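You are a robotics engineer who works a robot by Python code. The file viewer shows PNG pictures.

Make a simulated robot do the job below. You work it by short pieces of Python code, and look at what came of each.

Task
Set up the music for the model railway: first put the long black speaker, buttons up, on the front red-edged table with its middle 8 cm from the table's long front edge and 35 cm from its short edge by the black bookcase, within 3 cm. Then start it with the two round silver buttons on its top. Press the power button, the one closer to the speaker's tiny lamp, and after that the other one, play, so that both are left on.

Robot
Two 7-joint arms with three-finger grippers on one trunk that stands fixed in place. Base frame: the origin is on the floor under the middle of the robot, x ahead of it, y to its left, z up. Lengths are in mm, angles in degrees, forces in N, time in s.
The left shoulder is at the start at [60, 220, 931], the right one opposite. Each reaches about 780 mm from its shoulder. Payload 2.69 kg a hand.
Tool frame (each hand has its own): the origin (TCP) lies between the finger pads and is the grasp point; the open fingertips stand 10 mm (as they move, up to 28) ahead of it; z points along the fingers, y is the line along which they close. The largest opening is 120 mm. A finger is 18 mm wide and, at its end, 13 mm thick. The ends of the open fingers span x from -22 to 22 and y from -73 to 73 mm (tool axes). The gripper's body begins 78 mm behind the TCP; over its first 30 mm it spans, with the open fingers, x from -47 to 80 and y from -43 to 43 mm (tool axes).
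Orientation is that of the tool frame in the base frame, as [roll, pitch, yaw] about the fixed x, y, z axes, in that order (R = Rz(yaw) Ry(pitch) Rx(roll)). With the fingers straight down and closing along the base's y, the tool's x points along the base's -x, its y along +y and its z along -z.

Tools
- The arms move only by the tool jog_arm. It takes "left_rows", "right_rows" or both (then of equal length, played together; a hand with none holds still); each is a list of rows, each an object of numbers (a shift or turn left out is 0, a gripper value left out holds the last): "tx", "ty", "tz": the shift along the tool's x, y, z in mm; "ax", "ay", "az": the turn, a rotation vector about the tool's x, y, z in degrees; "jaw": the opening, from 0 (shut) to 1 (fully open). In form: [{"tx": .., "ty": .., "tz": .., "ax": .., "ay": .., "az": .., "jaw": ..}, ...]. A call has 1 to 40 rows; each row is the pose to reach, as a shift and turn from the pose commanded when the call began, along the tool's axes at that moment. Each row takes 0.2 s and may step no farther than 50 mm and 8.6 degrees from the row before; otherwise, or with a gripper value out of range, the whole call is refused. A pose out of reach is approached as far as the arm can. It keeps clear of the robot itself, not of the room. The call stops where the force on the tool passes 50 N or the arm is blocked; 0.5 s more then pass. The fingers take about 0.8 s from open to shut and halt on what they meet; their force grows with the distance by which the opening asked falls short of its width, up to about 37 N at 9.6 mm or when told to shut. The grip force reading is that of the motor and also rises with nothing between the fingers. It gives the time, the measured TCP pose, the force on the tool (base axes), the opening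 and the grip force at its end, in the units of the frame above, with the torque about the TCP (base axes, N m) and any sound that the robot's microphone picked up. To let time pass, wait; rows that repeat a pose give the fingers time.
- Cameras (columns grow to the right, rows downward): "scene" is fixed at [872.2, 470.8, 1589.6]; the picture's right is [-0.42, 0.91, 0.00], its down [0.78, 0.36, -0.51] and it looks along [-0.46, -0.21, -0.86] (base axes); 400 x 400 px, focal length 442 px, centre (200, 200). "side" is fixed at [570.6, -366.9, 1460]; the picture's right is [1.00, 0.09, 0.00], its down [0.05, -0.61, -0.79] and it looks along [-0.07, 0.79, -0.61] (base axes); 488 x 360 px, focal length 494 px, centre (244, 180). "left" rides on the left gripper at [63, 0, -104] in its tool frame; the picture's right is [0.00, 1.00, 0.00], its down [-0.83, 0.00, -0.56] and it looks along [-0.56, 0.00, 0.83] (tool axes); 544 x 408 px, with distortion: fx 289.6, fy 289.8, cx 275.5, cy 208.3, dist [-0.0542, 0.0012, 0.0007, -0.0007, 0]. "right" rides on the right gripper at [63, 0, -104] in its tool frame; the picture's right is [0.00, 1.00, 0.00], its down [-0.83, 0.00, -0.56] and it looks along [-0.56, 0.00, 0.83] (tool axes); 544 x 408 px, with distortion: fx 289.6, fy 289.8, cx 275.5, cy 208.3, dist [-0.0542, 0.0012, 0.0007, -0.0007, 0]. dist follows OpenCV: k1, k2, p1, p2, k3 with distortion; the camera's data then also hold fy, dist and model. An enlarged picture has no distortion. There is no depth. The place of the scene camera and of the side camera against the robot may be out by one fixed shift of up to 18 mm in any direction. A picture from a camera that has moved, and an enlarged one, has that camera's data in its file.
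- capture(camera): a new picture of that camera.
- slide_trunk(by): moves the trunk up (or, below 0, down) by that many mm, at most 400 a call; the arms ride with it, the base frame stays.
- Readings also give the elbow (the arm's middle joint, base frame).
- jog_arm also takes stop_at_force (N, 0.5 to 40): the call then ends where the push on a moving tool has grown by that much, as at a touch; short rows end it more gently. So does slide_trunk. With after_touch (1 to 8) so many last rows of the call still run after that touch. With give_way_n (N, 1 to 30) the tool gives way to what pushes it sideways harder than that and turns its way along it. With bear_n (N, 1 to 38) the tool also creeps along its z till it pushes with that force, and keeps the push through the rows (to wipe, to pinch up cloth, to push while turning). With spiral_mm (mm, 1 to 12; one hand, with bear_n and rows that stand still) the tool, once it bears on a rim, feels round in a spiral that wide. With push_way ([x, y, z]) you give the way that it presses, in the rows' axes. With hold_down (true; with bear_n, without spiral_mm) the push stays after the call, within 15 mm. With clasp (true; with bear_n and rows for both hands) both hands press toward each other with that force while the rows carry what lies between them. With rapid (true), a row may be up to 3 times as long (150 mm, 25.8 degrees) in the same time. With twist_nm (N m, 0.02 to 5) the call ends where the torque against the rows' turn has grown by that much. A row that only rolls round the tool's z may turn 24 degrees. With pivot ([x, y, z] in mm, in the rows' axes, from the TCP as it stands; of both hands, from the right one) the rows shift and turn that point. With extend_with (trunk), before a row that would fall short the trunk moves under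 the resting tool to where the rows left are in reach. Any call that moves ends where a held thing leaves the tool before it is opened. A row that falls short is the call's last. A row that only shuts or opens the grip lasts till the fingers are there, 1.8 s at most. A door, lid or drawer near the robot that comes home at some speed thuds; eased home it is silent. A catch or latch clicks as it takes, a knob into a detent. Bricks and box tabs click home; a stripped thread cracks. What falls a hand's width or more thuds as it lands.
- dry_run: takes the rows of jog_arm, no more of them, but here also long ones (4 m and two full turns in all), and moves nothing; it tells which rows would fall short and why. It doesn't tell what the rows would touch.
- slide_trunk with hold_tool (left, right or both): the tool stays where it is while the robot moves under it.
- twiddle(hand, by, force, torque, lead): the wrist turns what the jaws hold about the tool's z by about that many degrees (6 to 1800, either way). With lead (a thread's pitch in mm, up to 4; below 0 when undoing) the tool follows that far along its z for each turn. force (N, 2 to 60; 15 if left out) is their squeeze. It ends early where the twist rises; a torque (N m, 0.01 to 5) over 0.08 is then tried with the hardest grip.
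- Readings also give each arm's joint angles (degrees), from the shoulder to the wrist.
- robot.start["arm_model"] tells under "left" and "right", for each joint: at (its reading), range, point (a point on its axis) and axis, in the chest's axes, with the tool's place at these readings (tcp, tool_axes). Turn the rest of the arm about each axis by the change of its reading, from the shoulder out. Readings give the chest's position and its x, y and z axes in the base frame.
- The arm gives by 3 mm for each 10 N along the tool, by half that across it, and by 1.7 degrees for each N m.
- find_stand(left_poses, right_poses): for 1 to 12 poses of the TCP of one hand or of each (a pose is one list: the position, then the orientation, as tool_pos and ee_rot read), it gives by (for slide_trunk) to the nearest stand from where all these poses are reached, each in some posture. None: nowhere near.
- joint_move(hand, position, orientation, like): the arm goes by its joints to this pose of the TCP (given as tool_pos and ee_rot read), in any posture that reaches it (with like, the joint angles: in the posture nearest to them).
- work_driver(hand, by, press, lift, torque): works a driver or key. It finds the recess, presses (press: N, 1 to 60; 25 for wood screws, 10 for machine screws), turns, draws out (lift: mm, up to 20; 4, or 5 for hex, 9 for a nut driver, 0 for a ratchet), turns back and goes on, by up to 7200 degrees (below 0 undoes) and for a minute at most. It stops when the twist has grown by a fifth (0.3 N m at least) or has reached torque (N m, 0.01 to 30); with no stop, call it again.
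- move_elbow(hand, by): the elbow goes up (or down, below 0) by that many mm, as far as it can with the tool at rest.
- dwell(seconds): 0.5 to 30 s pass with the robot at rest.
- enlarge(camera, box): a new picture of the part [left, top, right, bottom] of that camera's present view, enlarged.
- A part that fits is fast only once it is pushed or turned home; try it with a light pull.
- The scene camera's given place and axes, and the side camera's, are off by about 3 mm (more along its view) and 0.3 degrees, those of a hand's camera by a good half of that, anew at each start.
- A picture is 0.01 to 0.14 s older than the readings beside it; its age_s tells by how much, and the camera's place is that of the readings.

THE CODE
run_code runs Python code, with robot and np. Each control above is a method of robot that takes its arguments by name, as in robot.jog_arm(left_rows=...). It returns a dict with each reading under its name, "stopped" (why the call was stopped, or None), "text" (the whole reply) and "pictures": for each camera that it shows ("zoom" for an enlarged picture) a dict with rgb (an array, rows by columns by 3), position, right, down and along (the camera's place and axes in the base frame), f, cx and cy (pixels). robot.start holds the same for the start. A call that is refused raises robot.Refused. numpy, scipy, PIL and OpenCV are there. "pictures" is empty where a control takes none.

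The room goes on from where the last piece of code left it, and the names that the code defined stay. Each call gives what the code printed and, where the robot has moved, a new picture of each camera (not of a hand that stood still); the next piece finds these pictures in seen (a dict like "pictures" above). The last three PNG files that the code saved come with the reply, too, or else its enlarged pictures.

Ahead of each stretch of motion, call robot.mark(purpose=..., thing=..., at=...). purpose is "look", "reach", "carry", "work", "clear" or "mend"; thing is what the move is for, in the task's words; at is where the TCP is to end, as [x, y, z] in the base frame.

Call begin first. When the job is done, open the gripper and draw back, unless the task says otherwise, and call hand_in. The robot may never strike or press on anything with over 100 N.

Request:
begin()

```text
The code runs in /workdir/runs/start0.
clock: 0.0
left_tool_pos: [361.7, 430.8, 1051.8]
left_ee_rot: [-180.0, 0.1, -179.9]
left_force: [0.2, 0.2, -0.2]
left_torque: [0.0, -0.01, 0.0]
left_opening: 119.9
left_grip_force: 0.1
left_joint angles: [169.6, -6.7, -88.5, 65.7, 45.0, -112.0, -67.5]
left_elbow: [253.5, 214.0, 1154.1]
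right_tool_pos: [343.4, 4.9, 1041.1]
right_ee_rot: [-180.0, 0.0, -179.9]
right_force: [-0.2, 0.5, 0.4]
right_torque: [0.01, 0.01, 0.01]
right_opening: 120.2
right_grip_force: 0.0
right_joint angles: [164.9, 6.3, 97.6, 70.9, 130.8, 112.9, -103.7]
right_elbow: [265.7, -225.0, 1137.6]
trunk travel left (down, up): [-303.0, 134.0]
chest position: [43.3, -0.3, 941.3]
chest axes: [[0.863, 0.0003, -0.5051], [-0.0004, 1.0, 0.0], [0.5051, 0.0002, 0.863]]
at 0 s; pictures: scene, right, left, side
```

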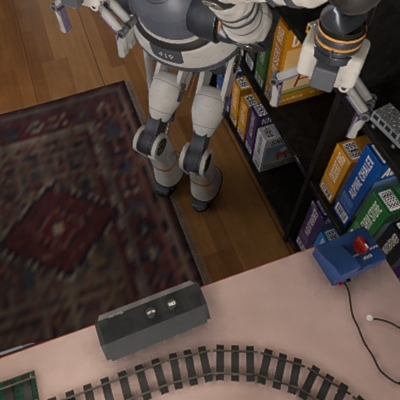

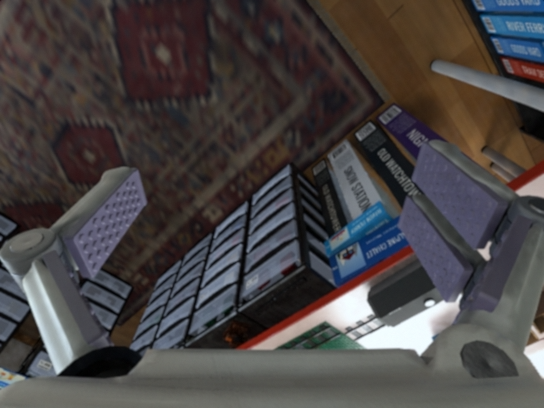

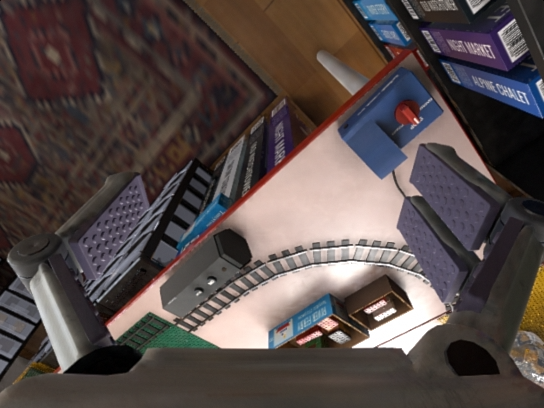

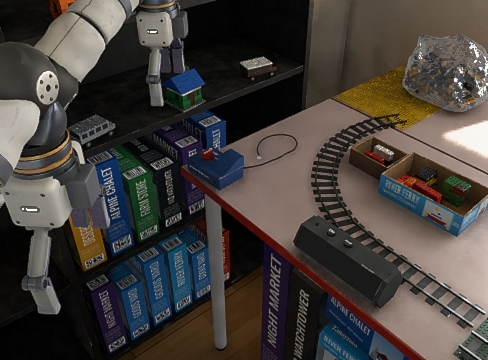

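```python
import numpy as np, json
from PIL import Image
print(robot.start.keys())
for k,v in robot.start['pictures'].items():
    print(k,{a:b for a,b in v.items() if a!='rgb'})
print(robot.start['arm_model'])
z1=robot.enlarge(camera='scene',box=[85,260,225,380])
z2=robot.enlarge(camera='side',box=[280,200,420,320])
z3=robot.enlarge(camera='left',box=[145,215,265,330])
for z in (z1,z2,z3):
    p=z['pictures']['zoom']; print(p['rgb'].shape,{a:b for a,b in p.items() if a!='rgb'})
```

```text
dict_keys(['stopped', 'text', 'clock', 'left_tool_pos', 'left_ee_rot', 'left_force', 'left_torque', 'left_opening', 'left_grip_force', 'left_joint angles', 'left_elbow', 'right_tool_pos', 'right_ee_rot', 'right_force', 'right_torque', 'right_opening', 'right_grip_force', 'right_joint angles', 'right_elbow', 'trunk travel left (down, up)', 'chest position', 'chest axes', 'pictures', 'arm_model'])
scene {'position': array([ 872.2,  470.8, 1589.6]), 'right': array([-0.4201,  0.9075,  0.    ]), 'down': array([ 0.7812,  0.3616, -0.509 ]), 'along': array([-0.4619, -0.2138, -0.8608]), 'f': 441.9, 'cx': 200.0, 'cy': 200.0, 'age_s': 0.025}
right {'position': array([ 280.8,    3.1, 1144. ]), 'right': array([-0.003 ,  1.    ,  0.0014]), 'down': array([0.8309, 0.0016, 0.5564]), 'along': array([ 0.5564,  0.0028, -0.8309]), 'f': 289.6, 'cx': 275.5, 'cy': 208.3, 'fy': 289.8, 'dist': array([-0.0542,  0.0012,  0.0007, -0.0007,  0.    ]), 'model': 'radial', 'age_s': 0.019}
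left {'position': array([ 299.4,  431.2, 1155.4]), 'right': array([2.9e-03, 1.0e+00, 7.0e-04]), 'down': array([ 0.8303, -0.0029,  0.5572]), 'along': array([ 0.5572, -0.0012, -0.8303]), 'f': 289.6, 'cx': 275.5, 'cy': 208.3, 'fy': 289.8, 'dist': array([-0.0542,  0.0012,  0.0007, -0.0007,  0.    ]), 'model': 'radial', 'age_s': 0.035}
side {'position': array([ 570.6, -366.9, 1460. ]), 'right': array([0.9963, 0.0857, 0.    ]), 'down': array([ 0.0522, -0.6074, -0.7927]), 'along': array([-0.0679,  0.7898, -0.6096]), 'f': 494.5, 'cx': 244.0, 'cy': 180.0, 'age_s': 0.02}
{'left': {'at': [169.6, -6.71, -88.52, 65.68, 44.99, -111.98, -67.45], 'range': [[-66.0, 170.0], [-23.0, 147.0], [-147.0, 147.0], [2.0, 144.0], [-164.0, 164.0], [-115.0, 115.0], [-172.0, 172.0]], 'point': [[20.0, 154.2, 0.0], [20.0, 220.2, 0.0], [35.7, 210.0, 85.3], [73.5, 214.3, 287.6], [87.6, 273.4, 354.7], [108.9, 430.0, 446.6], [136.7, 430.0, 399.2]], 'axis': [[0.0, -1.0, 0.0], [-0.9836, 0.0, 0.1806], [-0.1794, 0.1168, -0.9768], [-0.9827, 0.0257, 0.1835], [-0.1162, -0.8566, -0.5027], [0.797, -0.3824, 0.4675], [-0.5061, -0.0005, 0.8625]], 'slides': [False, False, False, False, False, False, False], 'tcp': [220.4, 430.1, 256.5], 'tool_axes': [[-0.8625, -0.0011, -0.5061], [-0.0011, 1.0, -0.0001], [0.5061, 0.0005, -0.8625]]}, 'right': {'at': [164.87, 6.32, 97.61, 70.86, 130.85, 112.93, -103.67], 'range': [[-66.0, 170.0], [-23.0, 147.0], [-147.0, 147.0], [2.0, 144.0], [-164.0, 164.0], [-115.0, 115.0], [-172.0, 172.0]], 'point': [[20.0, -154.2, 0.0], [20.0, -220.2, 0.0], [42.7, -229.8, 83.8], [92.8, -224.4, 283.4], [99.9, -159.5, 346.1], [98.3, 4.0, 427.8], [126.1, 4.0, 380.3]], 'axis': [[0.0, -1.0, 0.0], [0.9653, 0.0, -0.2611], [0.2595, -0.1101, 0.9594], [-0.9606, -0.1316, 0.2447], [-0.0087, 0.8946, 0.4467], [-0.8384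, 0.2369, -0.4909], [0.5054, 0.0003, -0.8629]], 'slides': [False, False, False, False, False, False, False], 'tcp': [209.7, 4.1, 237.6], 'tool_axes': [[-0.8629, 0.0006, -0.5054], [0.0004, 1.0, 0.0006], [0.5054, 0.0003, -0.8629]]}}
(400, 400, 3) {'position': array([ 872.2,  470.8, 1589.6]), 'right': array([-0.4201,  0.9075,  0.    ]), 'down': array([ 0.7812,  0.3616, -0.509 ]), 'along': array([-0.4619, -0.2138, -0.8608]), 'f': 1262.6, 'cx': 328.6, 'cy': -142.9, 'age_s': 0.025}
(360, 488, 3) {'position': array([ 570.6, -366.9, 1460. ]), 'right': array([0.9963, 0.0857, 0.    ]), 'down': array([ 0.0522, -0.6074, -0.7927]), 'along': array([-0.0679,  0.7898, -0.6096]), 'f': 1483.6, 'cx': -74.0, 'cy': -60.0, 'age_s': 0.02}
(410, 544, 3) {'position': array([ 299.4,  431.2, 1155.4]), 'right': array([2.9e-03, 1.0e+00, 7.0e-04]), 'down': array([ 0.8303, -0.0029,  0.5572]), 'along': array([ 0.5572, -0.0012, -0.8303]), 'f': 1011.4, 'cx': 522.6, 'cy': -23.5, 'age_s': 0.035}
at 0 s; pictures: 002_zoom.png, 003_zoom.png, 004_zoom.png
```

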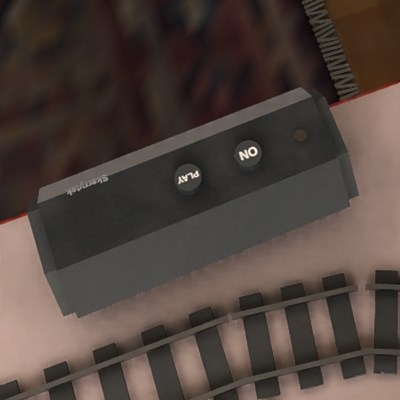

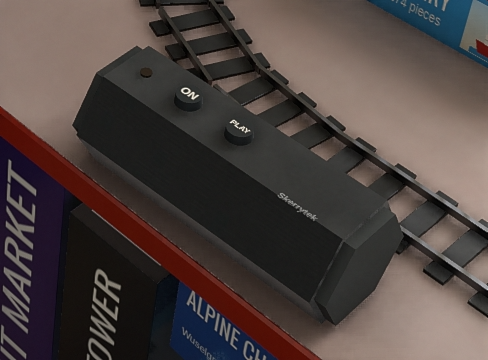

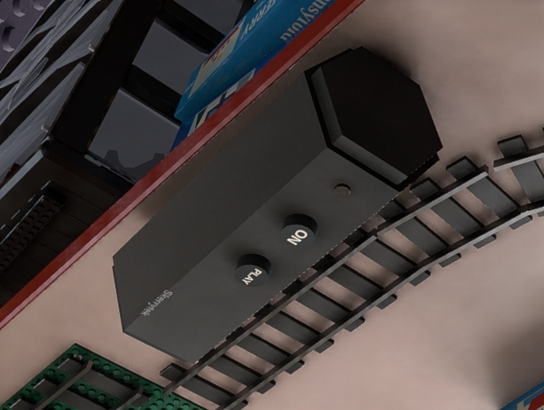

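```python
import cv2
def ray(p,u,v):
    if 'dist' in p and p.get('dist') is not None:
        K=np.array([[p['f'],0,p['cx']],[0,p.get('fy',p['f']),p['cy']],[0,0,1]])
        x,y=cv2.undistortPoints(np.array([[[u,v]]],float),K,np.array(p['dist']))[0,0]
    else:
        x,y=(u-p['cx'])/p['f'],(v-p['cy'])/p['f']
    d=p['along']+x*p['right']+y*p['down']
    return np.array(p['position'],float),d/np.linalg.norm(d)
def tri(obs):
    A=np.zeros((3,3));b=np.zeros(3);rs=[ray(*o) for o in obs]
    for o,d in rs:
        M=np.eye(3)-np.outer(d,d);A+=M;b+=M@o
    X=np.linalg.solve(A,b)
    return X.round(1),[round(float(np.linalg.norm(np.cross(X-o,d))),1) for o,d in rs]
def onz(p,u,v,z):
    o,d=ray(p,u,v);return (o+d*(z-o[2])/d[2]).round(1)
def proj(p,X):
    r=np.array(X,float)-p['position'];x=r@p['right']/(r@p['along']);y=r@p['down']/(r@p['along'])
    if 'dist' in p:
        k1,k2,p1,p2,k3=p['dist'];r2=x*x+y*y;s=1+k1*r2+k2*r2*r2
        x,y=x*s+2*p1*x*y+p2*(r2+2*x*x),y*s+p1*(r2+2*y*y)+2*p2*x*y
    return np.array([p['cx']+p['f']*x,p['cy']+p.get('fy',p['f'])*y])
A1,A2,A3=[z['pictures']['zoom'] for z in (z1,z2,z3)]
for n,a,b,c in [('on',(248.5,153),(189,94),(298,235)),('play',(187.5,178),(240,127),(252,276)),('lamp',(300.5,135),(146,72),(342,191))]:
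    print(n,tri([(A1,*a),(A2,*b),(A3,*c)]),tri([(A1,*a),(A2,*b)]),tri([(A1,*a),(A3,*c)]),tri([(A2,*b),(A3,*c)]))
def zoom(cam,box): return robot.enlarge(camera=cam,box=box)['pictures']['zoom']
B1=zoom('scene',[290,190,400,300]);B2=zoom('side',[165,125,275,207]);B3=zoom('left',[335,30,475,135])
```

```text
on (array([675.3, 322.4, 818.4]), [2.1, 1.6, 1.0]) (array([675.1, 323.3, 817.2]), [1.7, 1.7]) (array([674. , 323.1, 820. ]), [1.1, 1.1]) (array([676.4, 321.4, 818.1]), [0.1, 0.1])
play (array([704.9, 295.6, 818.4]), [1.8, 1.3, 0.8]) (array([704.8, 296.2, 817.3]), [1.4, 1.4]) (array([703.8, 296.2, 819.8]), [0.9, 0.9]) (array([705.9, 294.6, 818.3]), [0.0, 0.0])
lamp (array([649.9, 345.9, 813.8]), [2.3, 1.5, 1.2]) (array([649.6, 347. , 812.1]), [1.7, 1.7]) (array([648.8, 346.6, 815.6]), [1.4, 1.4]) (array([651. , 344.6, 813.6]), [0.1, 0.1])
at 0 s; pictures: 005_zoom.png, 006_zoom.png, 007_zoom.png
```

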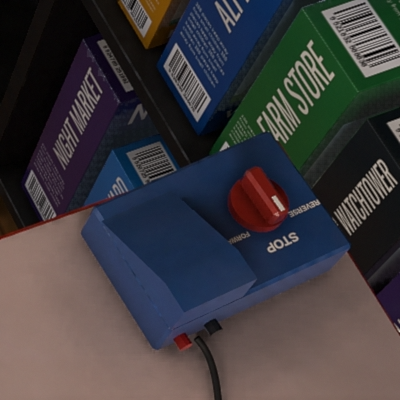

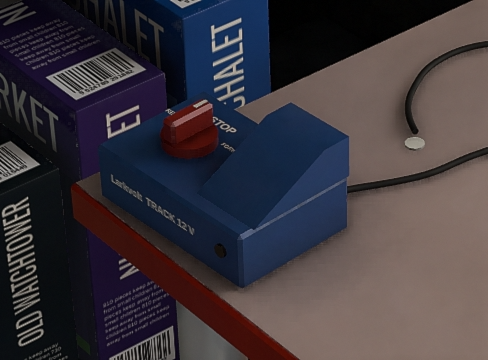

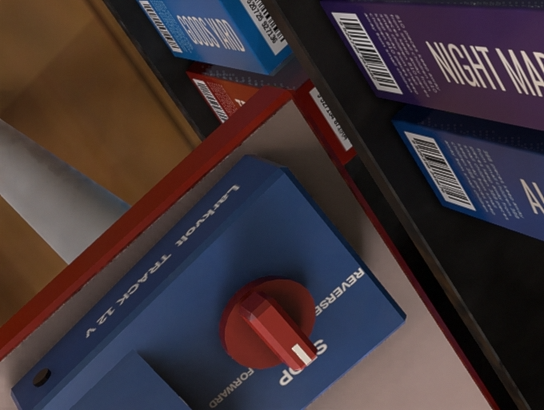

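```python
print('corner',tri([(B2,73,184),(B3,294,95)]))
S=robot.start['pictures']
for z in (745,750,755):
    print(z)
    print(' corner',onz(B2,73,184,z),onz(B3,294,95,z))
    print(' front side',onz(B2,276,359,z),onz(A2,0,108,z),onz(A2,313,359,z))
    print(' front left',onz(B3,0,357,z),onz(A3,363,0,z),onz(A3,0,327,z))
    print(' front scene',onz(B1,0,236,z),onz(A1,399,82,z),onz(A1,0,221,z))
    print(' short',onz(B3,478,409,z),onz(B2,476,0,z),onz(B1,399,335,z))
C1=zoom('scene',[0,230,400,400]);C2=zoom('side',[160,90,488,360]);C3=zoom('left',[90,130,400,360])
```

```text
corner (array([332.1, 608.6, 738.9]), [2.2, 2.2])
745
 corner [332.4 598.8 745. ] [333.6 607.1 745. ]
 front side [462.4 459.4 745. ] [558.  374.6 745. ] [747.9 182.7 745. ]
 front left [424.2 515.1 745. ] [588.6 351.3 745. ] [842.3  97.2 745. ]
 front scene [460.5 485.4 745. ] [564.9 383.1 745. ] [765.4 180.9 745. ]
 short [446.  712.3 745. ] [549.2 815.6 745. ] [424.3 703.8 745. ]
750
 corner [334. 592. 750.] [333.2 605.  750. ]
 front side [463.1 453.6 750. ] [558.1 369.4 750. ] [746.7 178.8 750. ]
 front left [422.7 514.1 750. ] [585.1 352.3 750. ] [835.7 101.2 750. ]
 front scene [462.9 485.3 750. ] [566.7 383.6 750. ] [766.  182.7 750. ]
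 short [444.2 708.9 750. ] [549.3 807.3 750. ] [427.  702.4 750. ]
755
 corner [335.7 585.3 755. ] [332.8 602.8 755. ]
 front side [463.9 447.8 755. ] [558.2 364.2 755. ] [745.5 175.  755. ]
 front left [421.2 513.1 755. ] [581.5 353.3 755. ] [829.1 105.3 755. ]
 front scene [465.4 485.2 755. ] [568.5 384.1 755. ] [766.7 184.4 755. ]
 short [442.5 705.5 755. ] [549.5 799.1 755. ] [429.6 701.1 755. ]
at 0 s; pictures: 008_zoom.png, 009_zoom.png, 010_zoom.png
```

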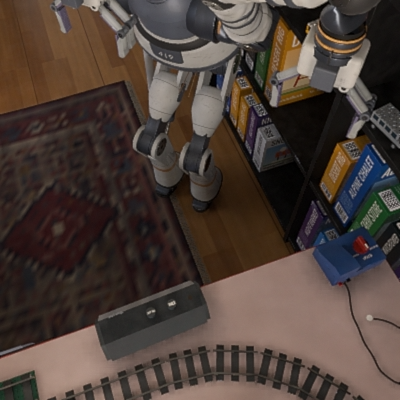

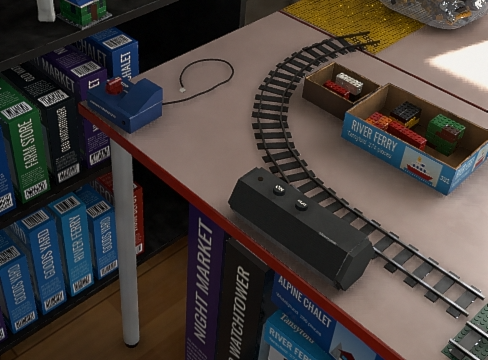

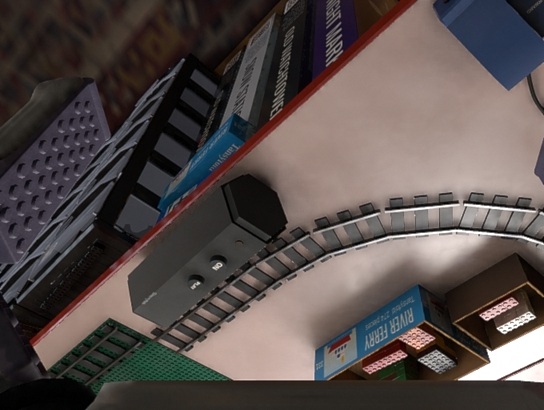

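```python
def projN(p,X):
    r=X-p['position'];w=r@p['along'];x=r@p['right']/w;y=r@p['down']/w
    if 'dist' in p:
        k1,k2,p1,p2,k3=p['dist'];r2=x*x+y*y;s=1+k1*r2+k2*r2*r2
        x,y=x*s+2*p1*x*y+p2*(r2+2*x*x),y*s+p1*(r2+2*y*y)+2*p2*x*y
    return p['cx']+p['f']*x,p['cy']+p.get('fy',p['f'])*y
O=np.array([334,608.,0]);es=np.array([1,-1,0])/2**.5;ed=np.array([1,1,0])/2**.5
def W(s,d,z): return O+s*es+d*ed+np.array([0,0,z])
def SD(X): X=np.array(X);return np.array([(X-O)@es,(X-O)@ed,X[2]]).round(1)
def rect(p,z,name,s0=-50,s1=700,d0=-50,d1=300,k=1.6):
    ss,dd=np.meshgrid(np.arange(s0,s1,1/k),np.arange(d1,d0,-1/k))
    X=O+ss[...,None]*es+dd[...,None]*ed+np.array([0,0,z])
    u,v=projN(p,X)
    im=cv2.remap(np.ascontiguousarray(p['rgb']).astype(np.uint8),u.astype(np.float32),v.astype(np.float32),cv2.INTER_CUBIC)
    for s in range(0,s1,50):
        if s<s0: continue
        cv2.line(im,(int((s-s0)*k),0),(int((s-s0)*k),im.shape[0]),(0,255,0) if s in(0,350) else (0,110,110),1);cv2.putText(im,str(s),(int((s-s0)*k)+2,12),0,.4,(255,255,0))
    for d in range(0,d1,40):
        cv2.line(im,(0,int((d1-d)*k)),(im.shape[1],int((d1-d)*k)),(0,255,0) if d in(0,80) else (0,110,110),1);cv2.putText(im,str(d),(2,int((d1-d)*k)-2),0,.4,(255,255,0))
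    Image.fromarray(im).save(name);return im
rect(S['scene'],740,'r1.png');rect(C2,740,'r2.png');rect(S['left'],740,'r3.png')
```

```text
at 0 s; pictures: r1.png, r2.png, r3.png
```

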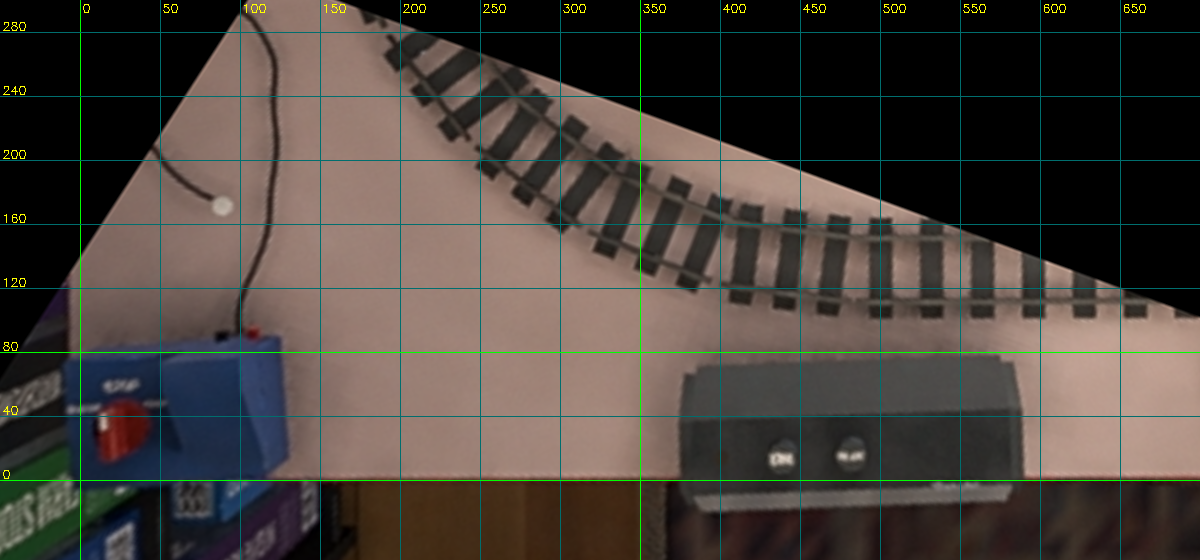

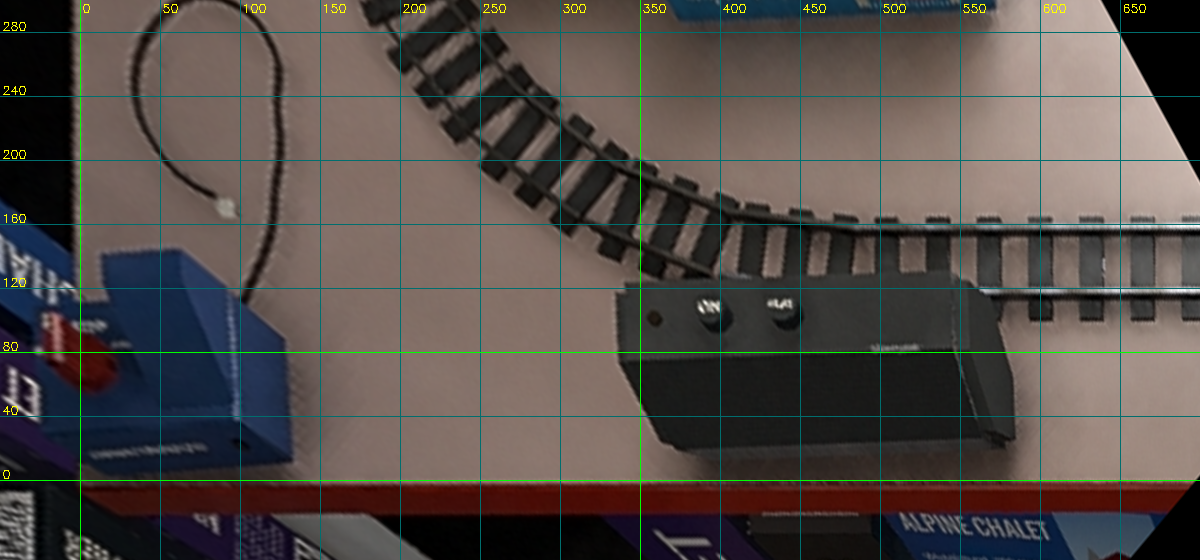

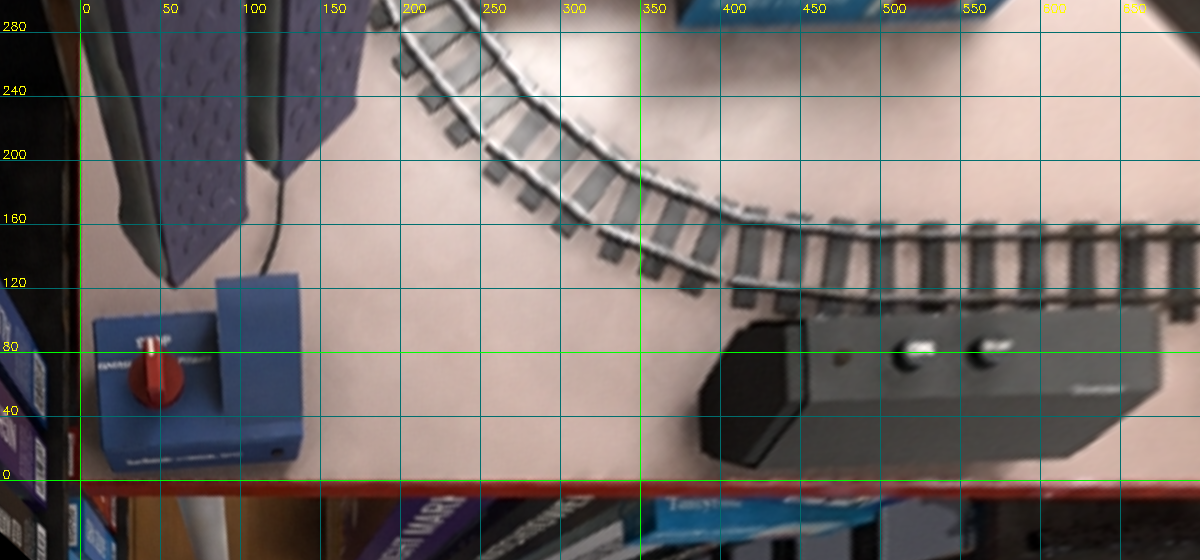

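```python
from scipy.optimize import least_squares
from scipy.spatial.transform import Rotation as Rot
# body corners: (end sign, vertex idx) ; idx 0:+d mid,1:+d top,2:-d top,3:-d mid
def vert(q,e,i):
    s,d,z,yaw,L,R,H=q[:7]
    yy=[R,R/2,-R/2,-R,-R/2,R/2][i];zz=[0,H,H,0,-H,-H][i]
    c,sn=np.cos(yaw),np.sin(yaw)
    return W(s+c*e*L-sn*yy,d+sn*e*L+c*yy,z+zz)
obs=[(0,-1,2,(313,97)),(0,-1,3,(301,87)),(0,-1,1,(336,152)),(0,-1,0,(349,205)),(0,1,0,(78,317)),(0,1,1,(58,268)),(0,1,2,(37,206)),(0,1,3,(41,190)),
 (1,-1,1,(136,46)),(1,-1,2,(103,75)),(1,-1,3,(77,135)),(1,1,1,(385,200)),(1,1,2,(347,238)),(1,1,3,(311,296)),
 (2,-1,2,(327,147)),(2,-1,3,(304,71)),(2,-1,1,(400,191)),(2,1,2,(123,332)),(2,1,3,(112,257)),(2,1,1,(190,365))]
cams=[A1,A2,A3]
def res(q):
    r=[]
    for c,e,i,uv in obs:
        sh=[q[7:10],q[10:13],np.zeros(3)][c]
        r+=list(proj(cams[c],vert(q,e,i)-sh)-uv)
    r+=list((q[7:10]-q[10:13])/6)+list(q[7:13]/10)
    return r
f=least_squares(res,[483,43,776,0,95,41,36]+[0]*6);q=f.x;print(q.round(2),np.degrees(q[3]),np.abs(f.fun).max())
print(W(q[0],q[1],q[2]))
def Rt(tilt=0,yaw=0):
    R=Rot.from_euler('xyz',[180,0,135+yaw],degrees=True)*Rot.from_euler('y',-tilt,degrees=True)
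    return R
def pose(X,R): return [float(a) for a in X]+[float(a) for a in R.as_euler('xyz',degrees=True)]
for t in (0,10,20,30):
    R=Rt(t);print(t,R.as_matrix()[:,2].round(2))
    print(robot.find_stand(left_poses=[pose(W(483,43,780),R),pose(W(483,43,860),R),pose(W(350,78,780),R),pose(W(350,78,860),R)])['text'])
print(robot.find_stand(left_poses=[pose(W(350,78,845),Rt()),pose(W(310,78,845),Rt())])['text'])
```

```text
[ 4.8477e+02  4.0450e+01  7.7403e+02  4.0000e-02  9.1740e+01  4.1760e+01
  3.7990e+01  3.5000e+00 -2.0800e+00  4.0000e+00  1.1500e+00  8.9000e-01
 -1.5000e+00] 2.5740023835583576 8.345539206884666
[705.39076416 293.81630076 774.03259021]
0 [ 0.  0. -1.]
by: None
10 [ 0.12 -0.12 -0.98]
by: None
20 [ 0.24 -0.24 -0.94]
by: None
30 [ 0.35 -0.35 -0.87]
by: None
by: None
at 0 s; pictures: scene, side
```

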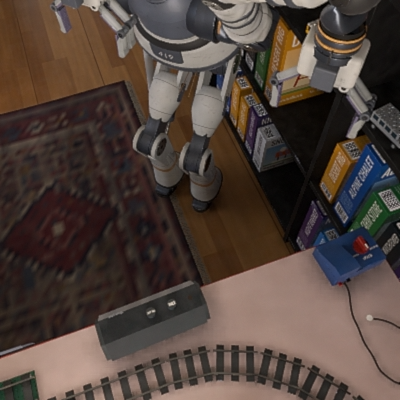

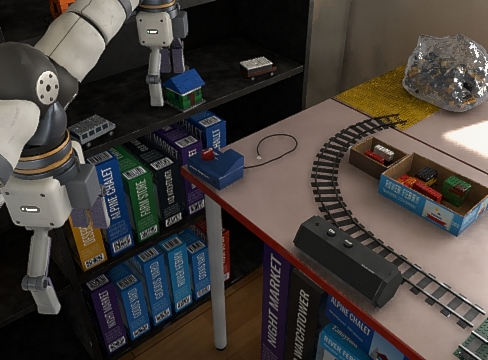

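```python
def Rg(a=0,b=0,yaw=0,flip=False):
    # a: lean of fingers toward +d (about long axis); b: lean toward +s (about closing axis)
    R=Rot.from_euler('xyz',[180,0,135+yaw],degrees=True)*Rot.from_euler('x',-a,degrees=True)*Rot.from_euler('y',-b,degrees=True)
    if flip: R=R*Rot.from_euler('z',180,degrees=True)
    return R
print(Rg(0,0).as_matrix().round(2)); print(Rg(30,0).as_matrix().round(2));print(Rg(0,30).as_matrix().round(2))
print(Rot.from_euler('xyz',robot.start['left_ee_rot'],degrees=True).as_matrix().round(2))
```

```text
[[-0.71  0.71  0.  ]
 [ 0.71  0.71  0.  ]
 [ 0.    0.   -1.  ]]
[[-0.71  0.61  0.35]
 [ 0.71  0.61  0.35]
 [-0.    0.5  -0.87]]
[[-0.61  0.71  0.35]
 [ 0.61  0.71 -0.35]
 [-0.5   0.   -0.87]]
[[-1. -0.  0.]
 [-0.  1.  0.]
 [-0. -0. -1.]]
at 0 s; pictures: none, as the robot has not moved
```

```python
def fs(poses,hand='left'):
    r=robot.find_stand(**{hand+'_poses':poses});return r.get('by',r['text'])
for nm,X in [('grasp',W(484,42,780)),('place',W(350,78,780)),('press',W(330,78,845))]:
    print(nm)
    for a in (0,15,30,45,60):
        print(a,[fs([pose(X,Rg(a,b))]) for b in (0,15,30,45,60)])
```

```text
grasp
0 [None, None, None, None, None]
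15 [None, None, None, -100.0, -100.0]
30 [None, 0.0, 0.0, -100.0, -200.0]
45 [-100.0, -100.0, -100.0, -100.0, -200.0]
60 [-100.0, -100.0, -100.0, -100.0, -100.0]
place
0 [None, None, None, None, None]
15 [None, None, 0.0, -100.0, -100.0]
30 [0.0, 0.0, 0.0, -100.0, -100.0]
45 [-100.0, 0.0, 0.0, 0.0, -100.0]
60 [-100.0, 0.0, 0.0, 0.0, -100.0]
press
0 [None, None, None, None, None]
15 [None, None, 0.0, 0.0, 0.0]
30 [0.0, 0.0, 0.0, 0.0, 0.0]
45 [0.0, 0.0, 0.0, 0.0, -100.0]
60 [-100.0, 0.0, 0.0, 0.0, -100.0]
at 0 s; pictures: scene, side
```

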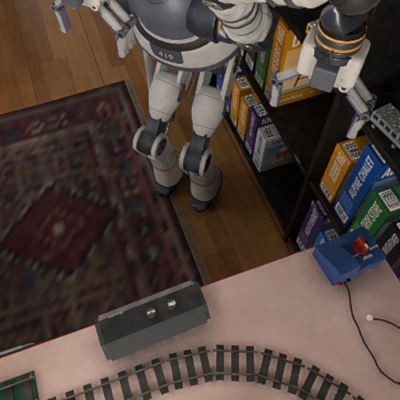

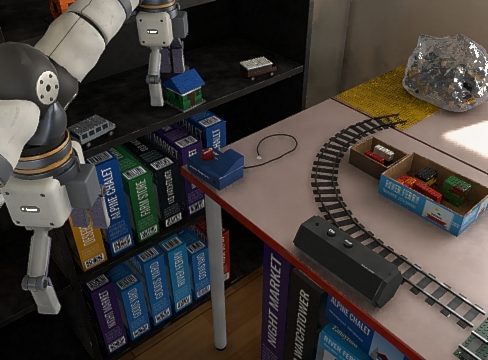

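```python
G1=zoom('side',[110,20,230,110]);G2=zoom('side',[0,180,190,320]);G3=zoom('scene',[260,20,390,150])
```

```text
at 0 s; pictures: 093_zoom.png, 094_zoom.png, 095_zoom.png
```

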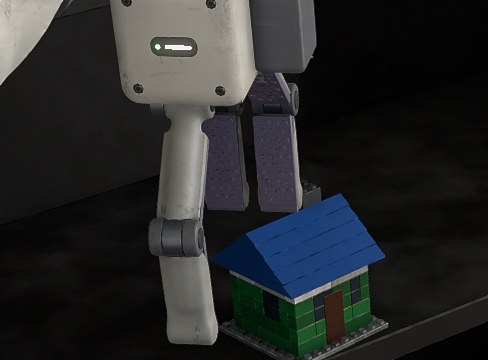

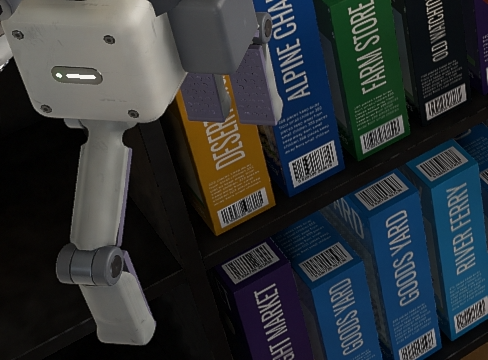

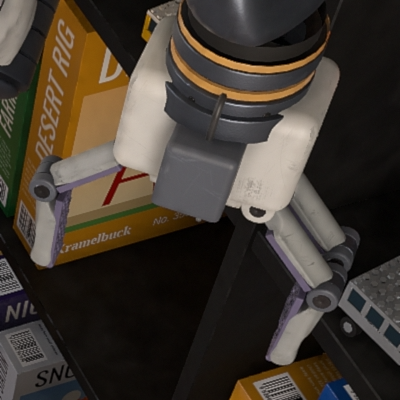

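```python
H1=zoom('side',[345,252,426,312]);H2=zoom('side',[285,208,366,268]);H3=zoom('left',[185,222,276,290])
for i,h in enumerate((H1,H2,H3)):
    im=(255*(h['rgb']/255.)**0.55).astype(np.uint8)
    Image.fromarray(im).resize((im.shape[1]*2,im.shape[0]*2),Image.BICUBIC).save(f'h{i}.png')
```

```text
at 0 s; pictures: h0.png, h1.png, h2.png
```

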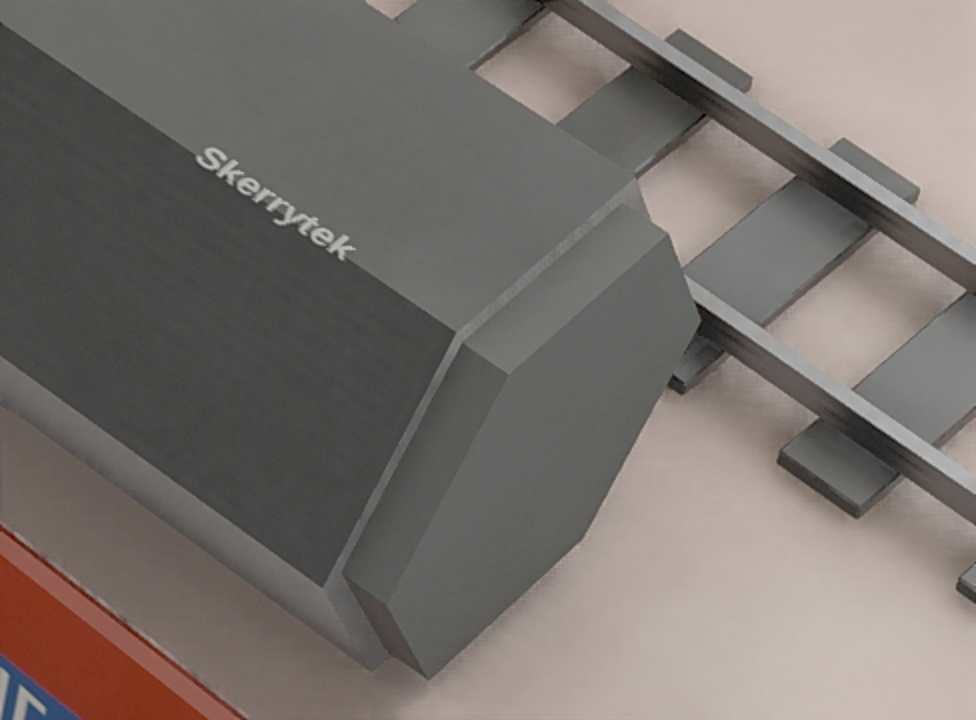

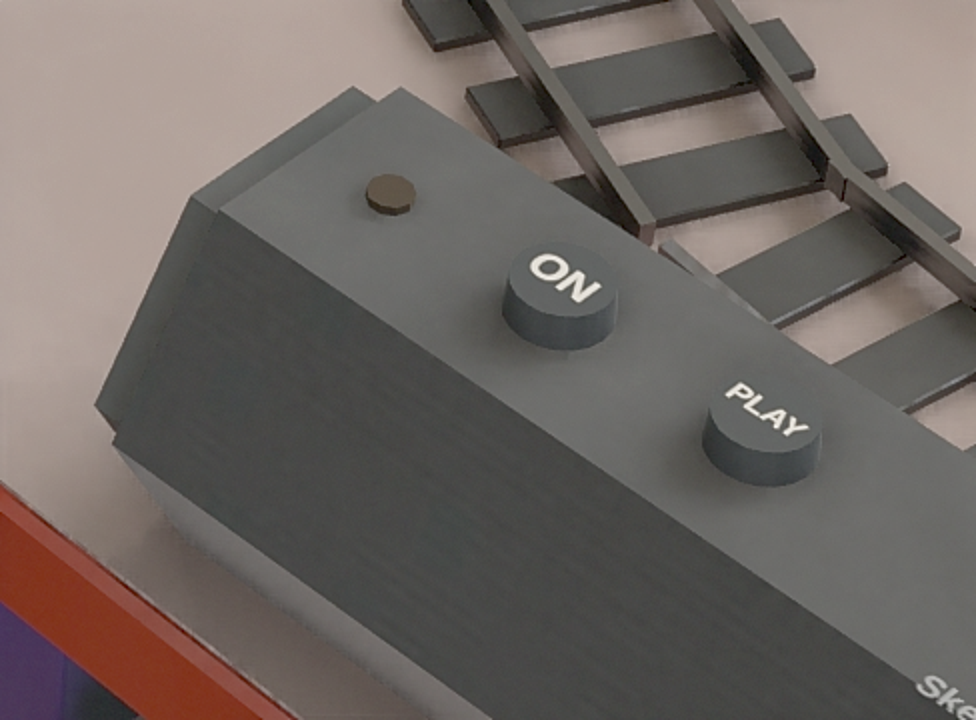

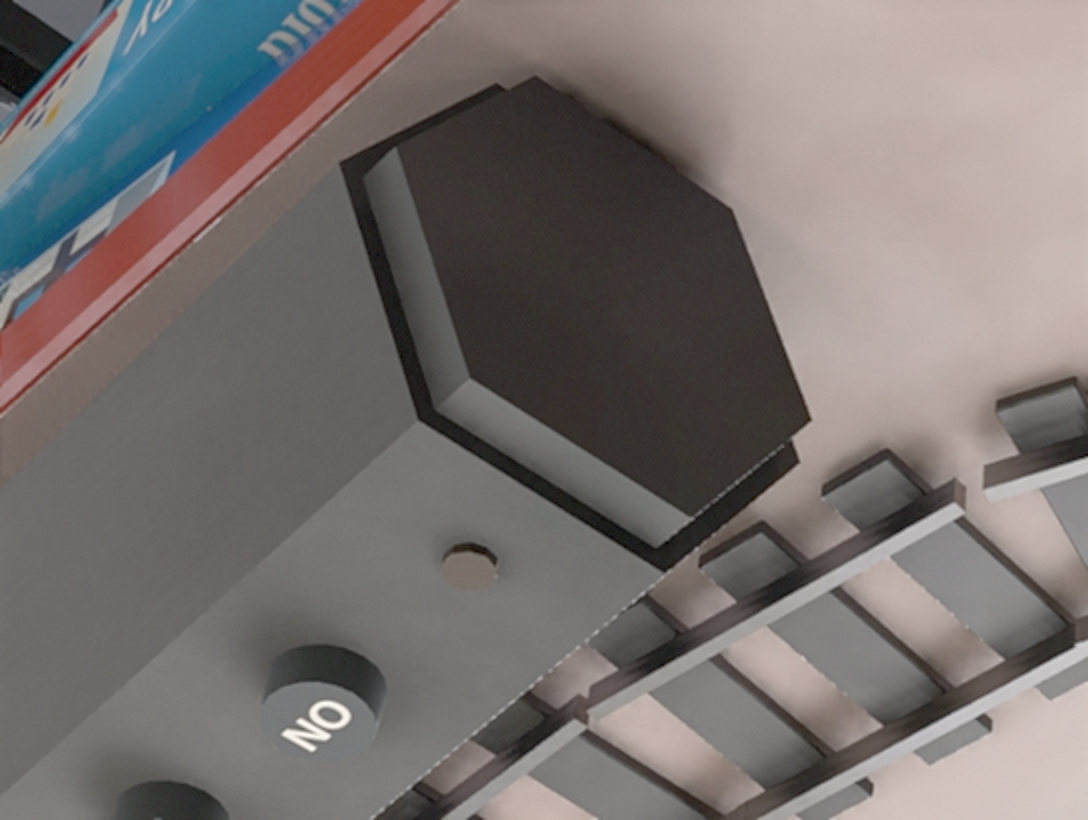

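```python
cams=[(H1,1,2),(H2,1,2),(H3,2,2),(A3,2,1),(A1,0,1)]
obs=[(0,1,1,(635,179)),(0,1,2,(456,333)),(0,1,3,(325,586)),(0,1,4,(373,671)),
(1,-1,1,(402,87)),(1,-1,2,(220,209)),(1,-1,3,(113,443)),
(2,-1,2,(418,418)),(2,-1,3,(340,162)),(2,-1,4,(498,85)),(2,-1,1,(665,571)),(2,-1,0,(799,461)),
(3,1,2,(123,332)),(3,1,3,(112,257)),
(4,-1,3,(301,87)),(4,-1,0,(349,205)),(4,1,0,(78,317)),(4,1,3,(41,190))]
bobs=[(1,0,(560,279)),(1,1,(765,412)),(1,2,(391,191)),(2,0,(319,722)),(2,2,(468,570)),(3,1,(252,276)),(4,0,(248.5,153)),(4,1,(187.5,178)),(4,2,(300.5,135))]
def btn(q,k):
    s,d,z,yaw=q[:4];l=q[13+k];h=q[16] if k<2 else q[17]
    return W(s+np.cos(yaw)*l,d+np.sin(yaw)*l,z+h)
def res(q):
    r=[];shs=[q[7:10],q[10:13],np.zeros(3)]
    for c,e,i,uv in obs:
        p,j,k=cams[c];r+=list(proj(p,vert(q,e,i)-shs[j])-np.array(uv)/k)
    for c,b,uv in bobs:
        p,j,k=cams[c];r+=list(proj(p,btn(q,b)-shs[j])-np.array(uv)/k)
    r+=list((q[7:10]-q[10:13])/6)+list(q[7:13]/10)
    return r
f=least_squares(res,[483,43,776,0,95,41,36]+[0]*6+[-40,0,-75,43,37]);q=f.x
np.set_printoptions(suppress=True,linewidth=160)
print(q.round(2),np.degrees(q[3]),np.abs(f.fun).max());print(np.round(f.fun,1))
print(W(*q[:3]))
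# finger check in side/scene
def tool(r,h='left'):
    return np.array(r[h+'_tool_pos'],float),Rot.from_euler('xyz',r[h+'_ee_rot'],degrees=True)
P,R=tool(robot.start)
for t in [(-22,60,10),(22,60,10),(-9,-73,10),(9,-73,10)]: print(t,proj(G1,P+R.apply(t)).round(),proj(G3,P+R.apply(t)).round(),proj(S['left'],P+R.apply(t)).round())
for t in [(-9,-60,10),(9,-60,10),(9,-60,-25),(-9,-60,-25)]: print(t,proj(S['left'],P+R.apply(t)).round())
```

```text
[487.52  42.51 771.55   0.04  91.42  43.23  37.55   6.45  -2.65   1.41   3.2    0.81  -3.73 -40.28  -0.32 -74.68  44.55  39.5 ] 2.1147818607445963 1.3171558019114826
[-0.6  0.4  1.1  0.2 -0.3  0.1 -0.4 -0.5 -1.2  0.5  0.4  0.   0.2 -0.8  0.4  0.9 -0.5  0.3 -1.  -1.3  0.   0.5  0.3 -0.4  1.  -1.1 -0.2  0.6 -0.4  0.7  0.7
  0.4 -0.1  0.3 -0.9 -1.   0.6 -0.4  0.1  0.5 -0.  -0.   0.1 -0.3  0.6  0.2 -0.6  0.2  0.2  0.1  0.8 -0.9 -0.5  0.4  0.5 -0.6  0.9  0.6 -0.3  0.1  0.3  0.1
 -0.4]
[708.78961371 293.32876269 771.5489293 ]
(-22, 60, 10) [304. 223.] [254. 366.] [397. 221.]
(22, 60, 10) [213. 220.] [276. 306.] [421. 135.]
(-9, -73, 10) [218. 360.] [ 17. 266.] [120. 200.]
(9, -73, 10) [176. 358.] [ 29. 244.] [108. 166.]
(-9, -60, 10) [147. 200.]
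(9, -60, 10) [137. 165.]
(9, -60, -25) [ 96. 210.]
(-9, -60, -25) [112. 251.]
at 0 s; pictures: none, as the robot has not moved
```

```python
from scipy.spatial.transform import Slerp
def row(P0,R0,P,R,jaw=None):
    t=R0.inv().apply(np.array(P)-P0);a=(R0.inv()*R).as_rotvec(degrees=True)
    d=dict(zip(['tx','ty','tz','ax','ay','az'],[round(float(x),2) for x in list(t)+list(a)]))
    if jaw is not None: d['jaw']=round(float(jaw),4)
    return d
def ease(n): 
    t=np.arange(1,n+1)/n;return t*t*(3-2*t)
def bez(pts,t):
    p=[np.array(x,float) for x in pts]
    while len(p)>1: p=[(1-t)*a+t*b for a,b in zip(p[:-1],p[1:])]
    return p[0]
Cc=np.array([708,293.5,772.5]);yaw=2.1
def grasp_tcp(C,yaw,b,ut=6.0,tip=22):
    R=Rg(30,b,yaw);u=Rg(30,0,yaw).as_matrix()[:,2];z=R.as_matrix()[:,2]
    A=C-8*u
    return A+z*((ut+8)/np.cos(np.radians(b))-tip),R
P0,R0=tool(robot.start)
for b in (5,10,15,20):
    Pg,RG=grasp_tcp(Cc,yaw,b);zt=RG.as_matrix()[:,2]
    Pp,_=grasp_tcp(W(350,77,772.5),yaw,b)
    ps=[(Pg-90*zt,RG),(Pg,RG),(Pg+[0,0,35],RG),(Pp+[0,0,35],RG),(Pp,RG),(Pp-80*zt,RG),(W(310,70,850),Rg(30,0)),(W(350,70,845),Rg(30,0))]
    print(b,Pg.round(1),np.linalg.norm(Pg-220.4*zt-[60.6,220,931.2]).round(),robot.dry_run(left_rows=[row(P0,R0,*p) for p in ps])['text'])
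```

```text
5 [702.1 288.1 786.3] 555.0 left hand would fall short: row 1 (row 1: the arm would meet the other arm; short by 108.0 mm and 14.0 degrees; another posture of the arm reaches the last pose; with extend_with the robot looks for a place from which the rows are in reach)
10 [701.7 288.7 786.1] 541.0 left hand would fall short: row 1 (row 1: the arm would meet the other arm; short by 48.0 mm and 7.0 degrees; another posture of the arm reaches the last pose; with extend_with the robot looks for a place from which the rows are in reach)
15 [701.4 289.2 785.7] 529.0 every row is in reach
20 [701.2 289.8 785.2] 518.0 every row is in reach
at 0 s; pictures: scene, side
```

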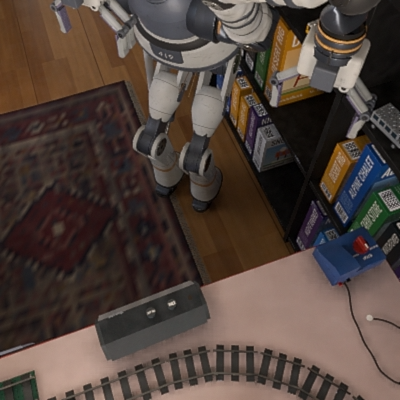

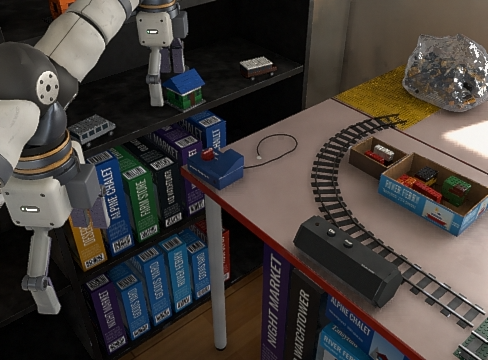

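```python
M=robot.start['arm_model']['left']
def fk(qj,r=robot.start):
    cp=np.array(r['chest position']);ca=np.array(r['chest axes']).T
    Rm=np.eye(3);t=np.zeros(3);pts=[]
    for i in range(7):
        p=np.array(M['point'][i]);a=np.array(M['axis'][i]);pts.append(Rm@p+t)
        Ri=Rot.from_rotvec(a/np.linalg.norm(a)*np.radians(qj[i]-M['at'][i])).as_matrix()
        t=Rm@(p-Ri@p)+t;Rm=Rm@Ri
    return cp+ca@(Rm@np.array(M['tcp'])+t),Rot.from_matrix(ca@Rm@np.array(M['tool_axes']).T),[cp+ca@p for p in pts]
def ik(P,R,q0):
    lo,hi=np.array(M['range']).T
    def f(x):
        p,r,_=fk(x);return np.r_[p-P,5*(R.inv()*r).as_rotvec(degrees=True),0.05*(x-q0)]
    return least_squares(f,np.clip(q0,lo+.01,hi-.01),bounds=(lo,hi)).x
B=20
Pg,RG=grasp_tcp(Cc,yaw,B);zt=RG.as_matrix()[:,2];Ppre=Pg-95*zt
n=14;sl=Slerp([0,1],Rot.concatenate([R0,RG]))
path=[(bez([P0,Ppre-110*zt,Ppre],t),sl(t),(120-22*t)/120) for t in ease(n)]
rows=[row(P0,R0,*p) for p in path]
print([round(np.linalg.norm(a[0]-b[0])) for a,b in zip(path[:-1],path[1:])],np.degrees((R0.inv()*RG).magnitude()))
print(robot.dry_run(left_rows=rows+[row(P0,R0,Pg,RG)])['text'])
qj=np.array(M['at'])
for p in path+[(Pg,RG)]:
    qj=ik(p[0],p[1],qj);print(p[0].round(),qj.round(),fk(qj)[2][3].round())
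```

```text
[23, 34, 42, 45, 45, 42, 38, 32, 26, 20, 15, 9, 3] 59.35953589561027
every row is in reach
[ 368.  426. 1049.] [ 169.   -8.  -88.   66.   46. -111.  -67.] [ 253.  210. 1151.]
[ 386.  413. 1041.] [ 168.  -10.  -87.   68.   48. -109.  -67.] [ 258.  196. 1146.]
[ 412.  395. 1028.] [ 166.  -14.  -85.   70.   51. -106.  -67.] [ 263.  179. 1138.]
[ 444.  373. 1013.] [ 164.  -17.  -83.   71.   55. -102.  -66.] [ 269.  160. 1128.]
[478. 350. 994.] [162. -21. -81.  72.  59. -98. -66.] [ 274.  142. 1115.]
[512. 329. 975.] [164. -23. -71.  73.  58. -89. -65.] [ 270.  131. 1115.]
[544. 311. 955.] [166. -23. -60.  73.  53. -78. -64.] [ 264.  129. 1120.]
[573. 297. 935.] [166. -23. -53.  73.  52. -69. -66.] [ 266.  127. 1118.]
[597. 287. 916.] [165. -23. -49.  73.  53. -62. -69.] [ 270.  126. 1112.]
[616. 281. 898.] [163. -23. -46.  74.  55. -55. -74.] [ 276.  125. 1105.]
[630. 279. 884.] [162. -23. -44.  75.  58. -50. -79.] [ 280.  127. 1101.]
[640. 278. 872.] [162. -22. -42.  76.  60. -45. -85.] [ 283.  130. 1098.]
[645. 279. 865.] [161. -21. -41.  76.  61. -43. -88.] [ 285.  133. 1097.]
[647. 279. 863.] [161. -21. -40.  76.  61. -42. -90.] [ 286.  134. 1097.]
[701. 290. 785.] [144. -14. -42.  58.  60. -38. -83.] [ 332.  168. 1028.]
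at 0 s; pictures: scene, side
```

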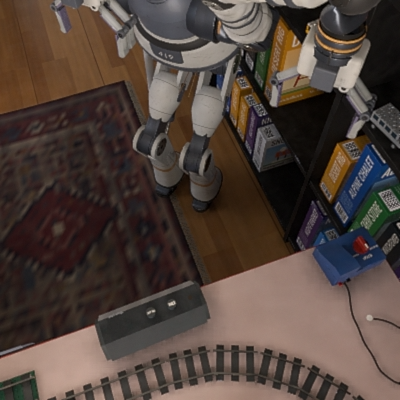

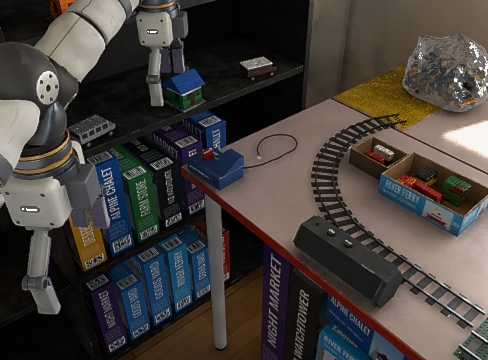

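```python
path=[(bez([P0,(P0+Ppre)/2+[20,0,10],Ppre],t),sl(t),(120-22*t)/120) for t in ease(n)]
rows=[row(P0,R0,*p) for p in path]
d=robot.dry_run(left_rows=rows+[row(P0,R0,Pg,RG)])['text'];print(d)
if 'every row' in d:
    robot.mark(purpose='reach',thing='long black speaker',at=Pg.round(1).tolist())
    r=robot.jog_arm(left_rows=rows);print(r['text']);print(Ppre,pose(Ppre,RG))
```

```text
every row is in reach
clock: 3.3
left_tool_pos: [648.3, 278.9, 862.4]
left_ee_rot: [148.4, 17.1, 126.7]
left_force: [-1.0, 0.2, -0.3]
left_torque: [-0.02, -0.01, 0.04]
left_opening: 97.7
left_grip_force: 0.0
left_joint angles: [160.1, -21.7, -41.9, 76.1, 63.4, -42.7, -90.2]
left_elbow: [286.4, 128.9, 1091.1]
right_tool_pos: [343.4, 4.9, 1041.2]
right_ee_rot: [-180.0, 0.0, -179.9]
right_force: [0.4, 0.3, 0.2]
right_torque: [-0.02, 0.02, 0.0]
right_opening: 120.2
right_grip_force: 0.1
right_joint angles: [164.9, 6.3, 97.6, 70.8, 130.8, 113.0, -103.7]
right_elbow: [265.7, -225.0, 1137.6]
left joints allow a turn about the tool's z of: [120.0, -10.0]
trunk travel left (down, up): [-303.0, 134.0]
chest position: [43.2, -0.3, 941.0]
chest axes: [[0.8629, 0.0, -0.5054], [0.0, 1.0, 0.0], [0.5054, 0.0, 0.8629]]
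[647.04059789 279.19956632 862.5181763 ] [647.040597890595, 279.19956632139036, 862.5181762951701, 148.43329603385902, 17.229396562958893, 126.7858951843818]
at 3 s; pictures: scene, left, side
```

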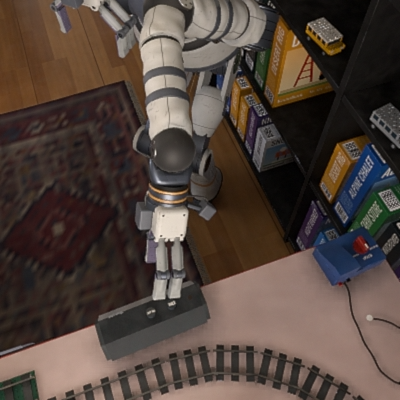

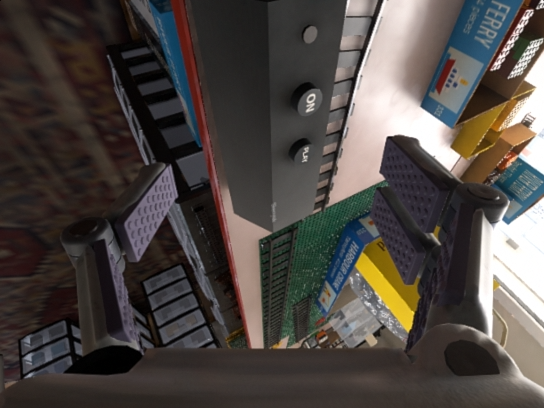

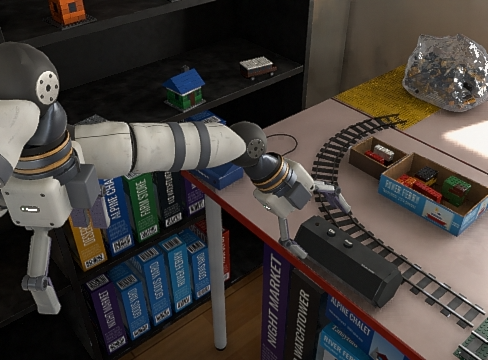

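```python
cmdP,cmdR=Ppre.copy(),RG
r_pre=r
def show(p,name,pts=(),k=2,g=0.6,lines=()):
    im=(255*(p['rgb']/255.)**g).astype(np.uint8)
    im=cv2.resize(im,None,fx=k,fy=k,interpolation=cv2.INTER_CUBIC)
    for X in pts:
        u=proj(p,X)*k;cv2.circle(im,(int(round(u[0])),int(round(u[1]))),3,(0,255,0),1)
    for a,b in lines:
        u=proj(p,a)*k;v=proj(p,b)*k;cv2.line(im,tuple(int(round(x)) for x in u),tuple(int(round(x)) for x in v),(255,255,0),1)
    Image.fromarray(im).save(name)
K1=zoom('left',[100,0,440,255]);K2=zoom('side',[255,165,390,265]);K3=zoom('scene',[120,225,220,325])
P,R=tool(r)
tips=[P+R.apply(t) for t in [(-9,-49,17),(9,-49,17),(22,49,17),(4,49,17),(-4,49,17),(-22,49,17)]]
pts=[vert(q,e,i) for e in(-1,1) for i in range(6)]+[btn(q,k) for k in range(3)]+tips
show(K1,'k1.png',pts);show(K2,'k2.png',[x-q[10:13] for x in pts]);show(K3,'k3.png',[x-q[7:10] for x in pts])
```

```text
at 3 s; pictures: k1.png, k2.png, k3.png
```

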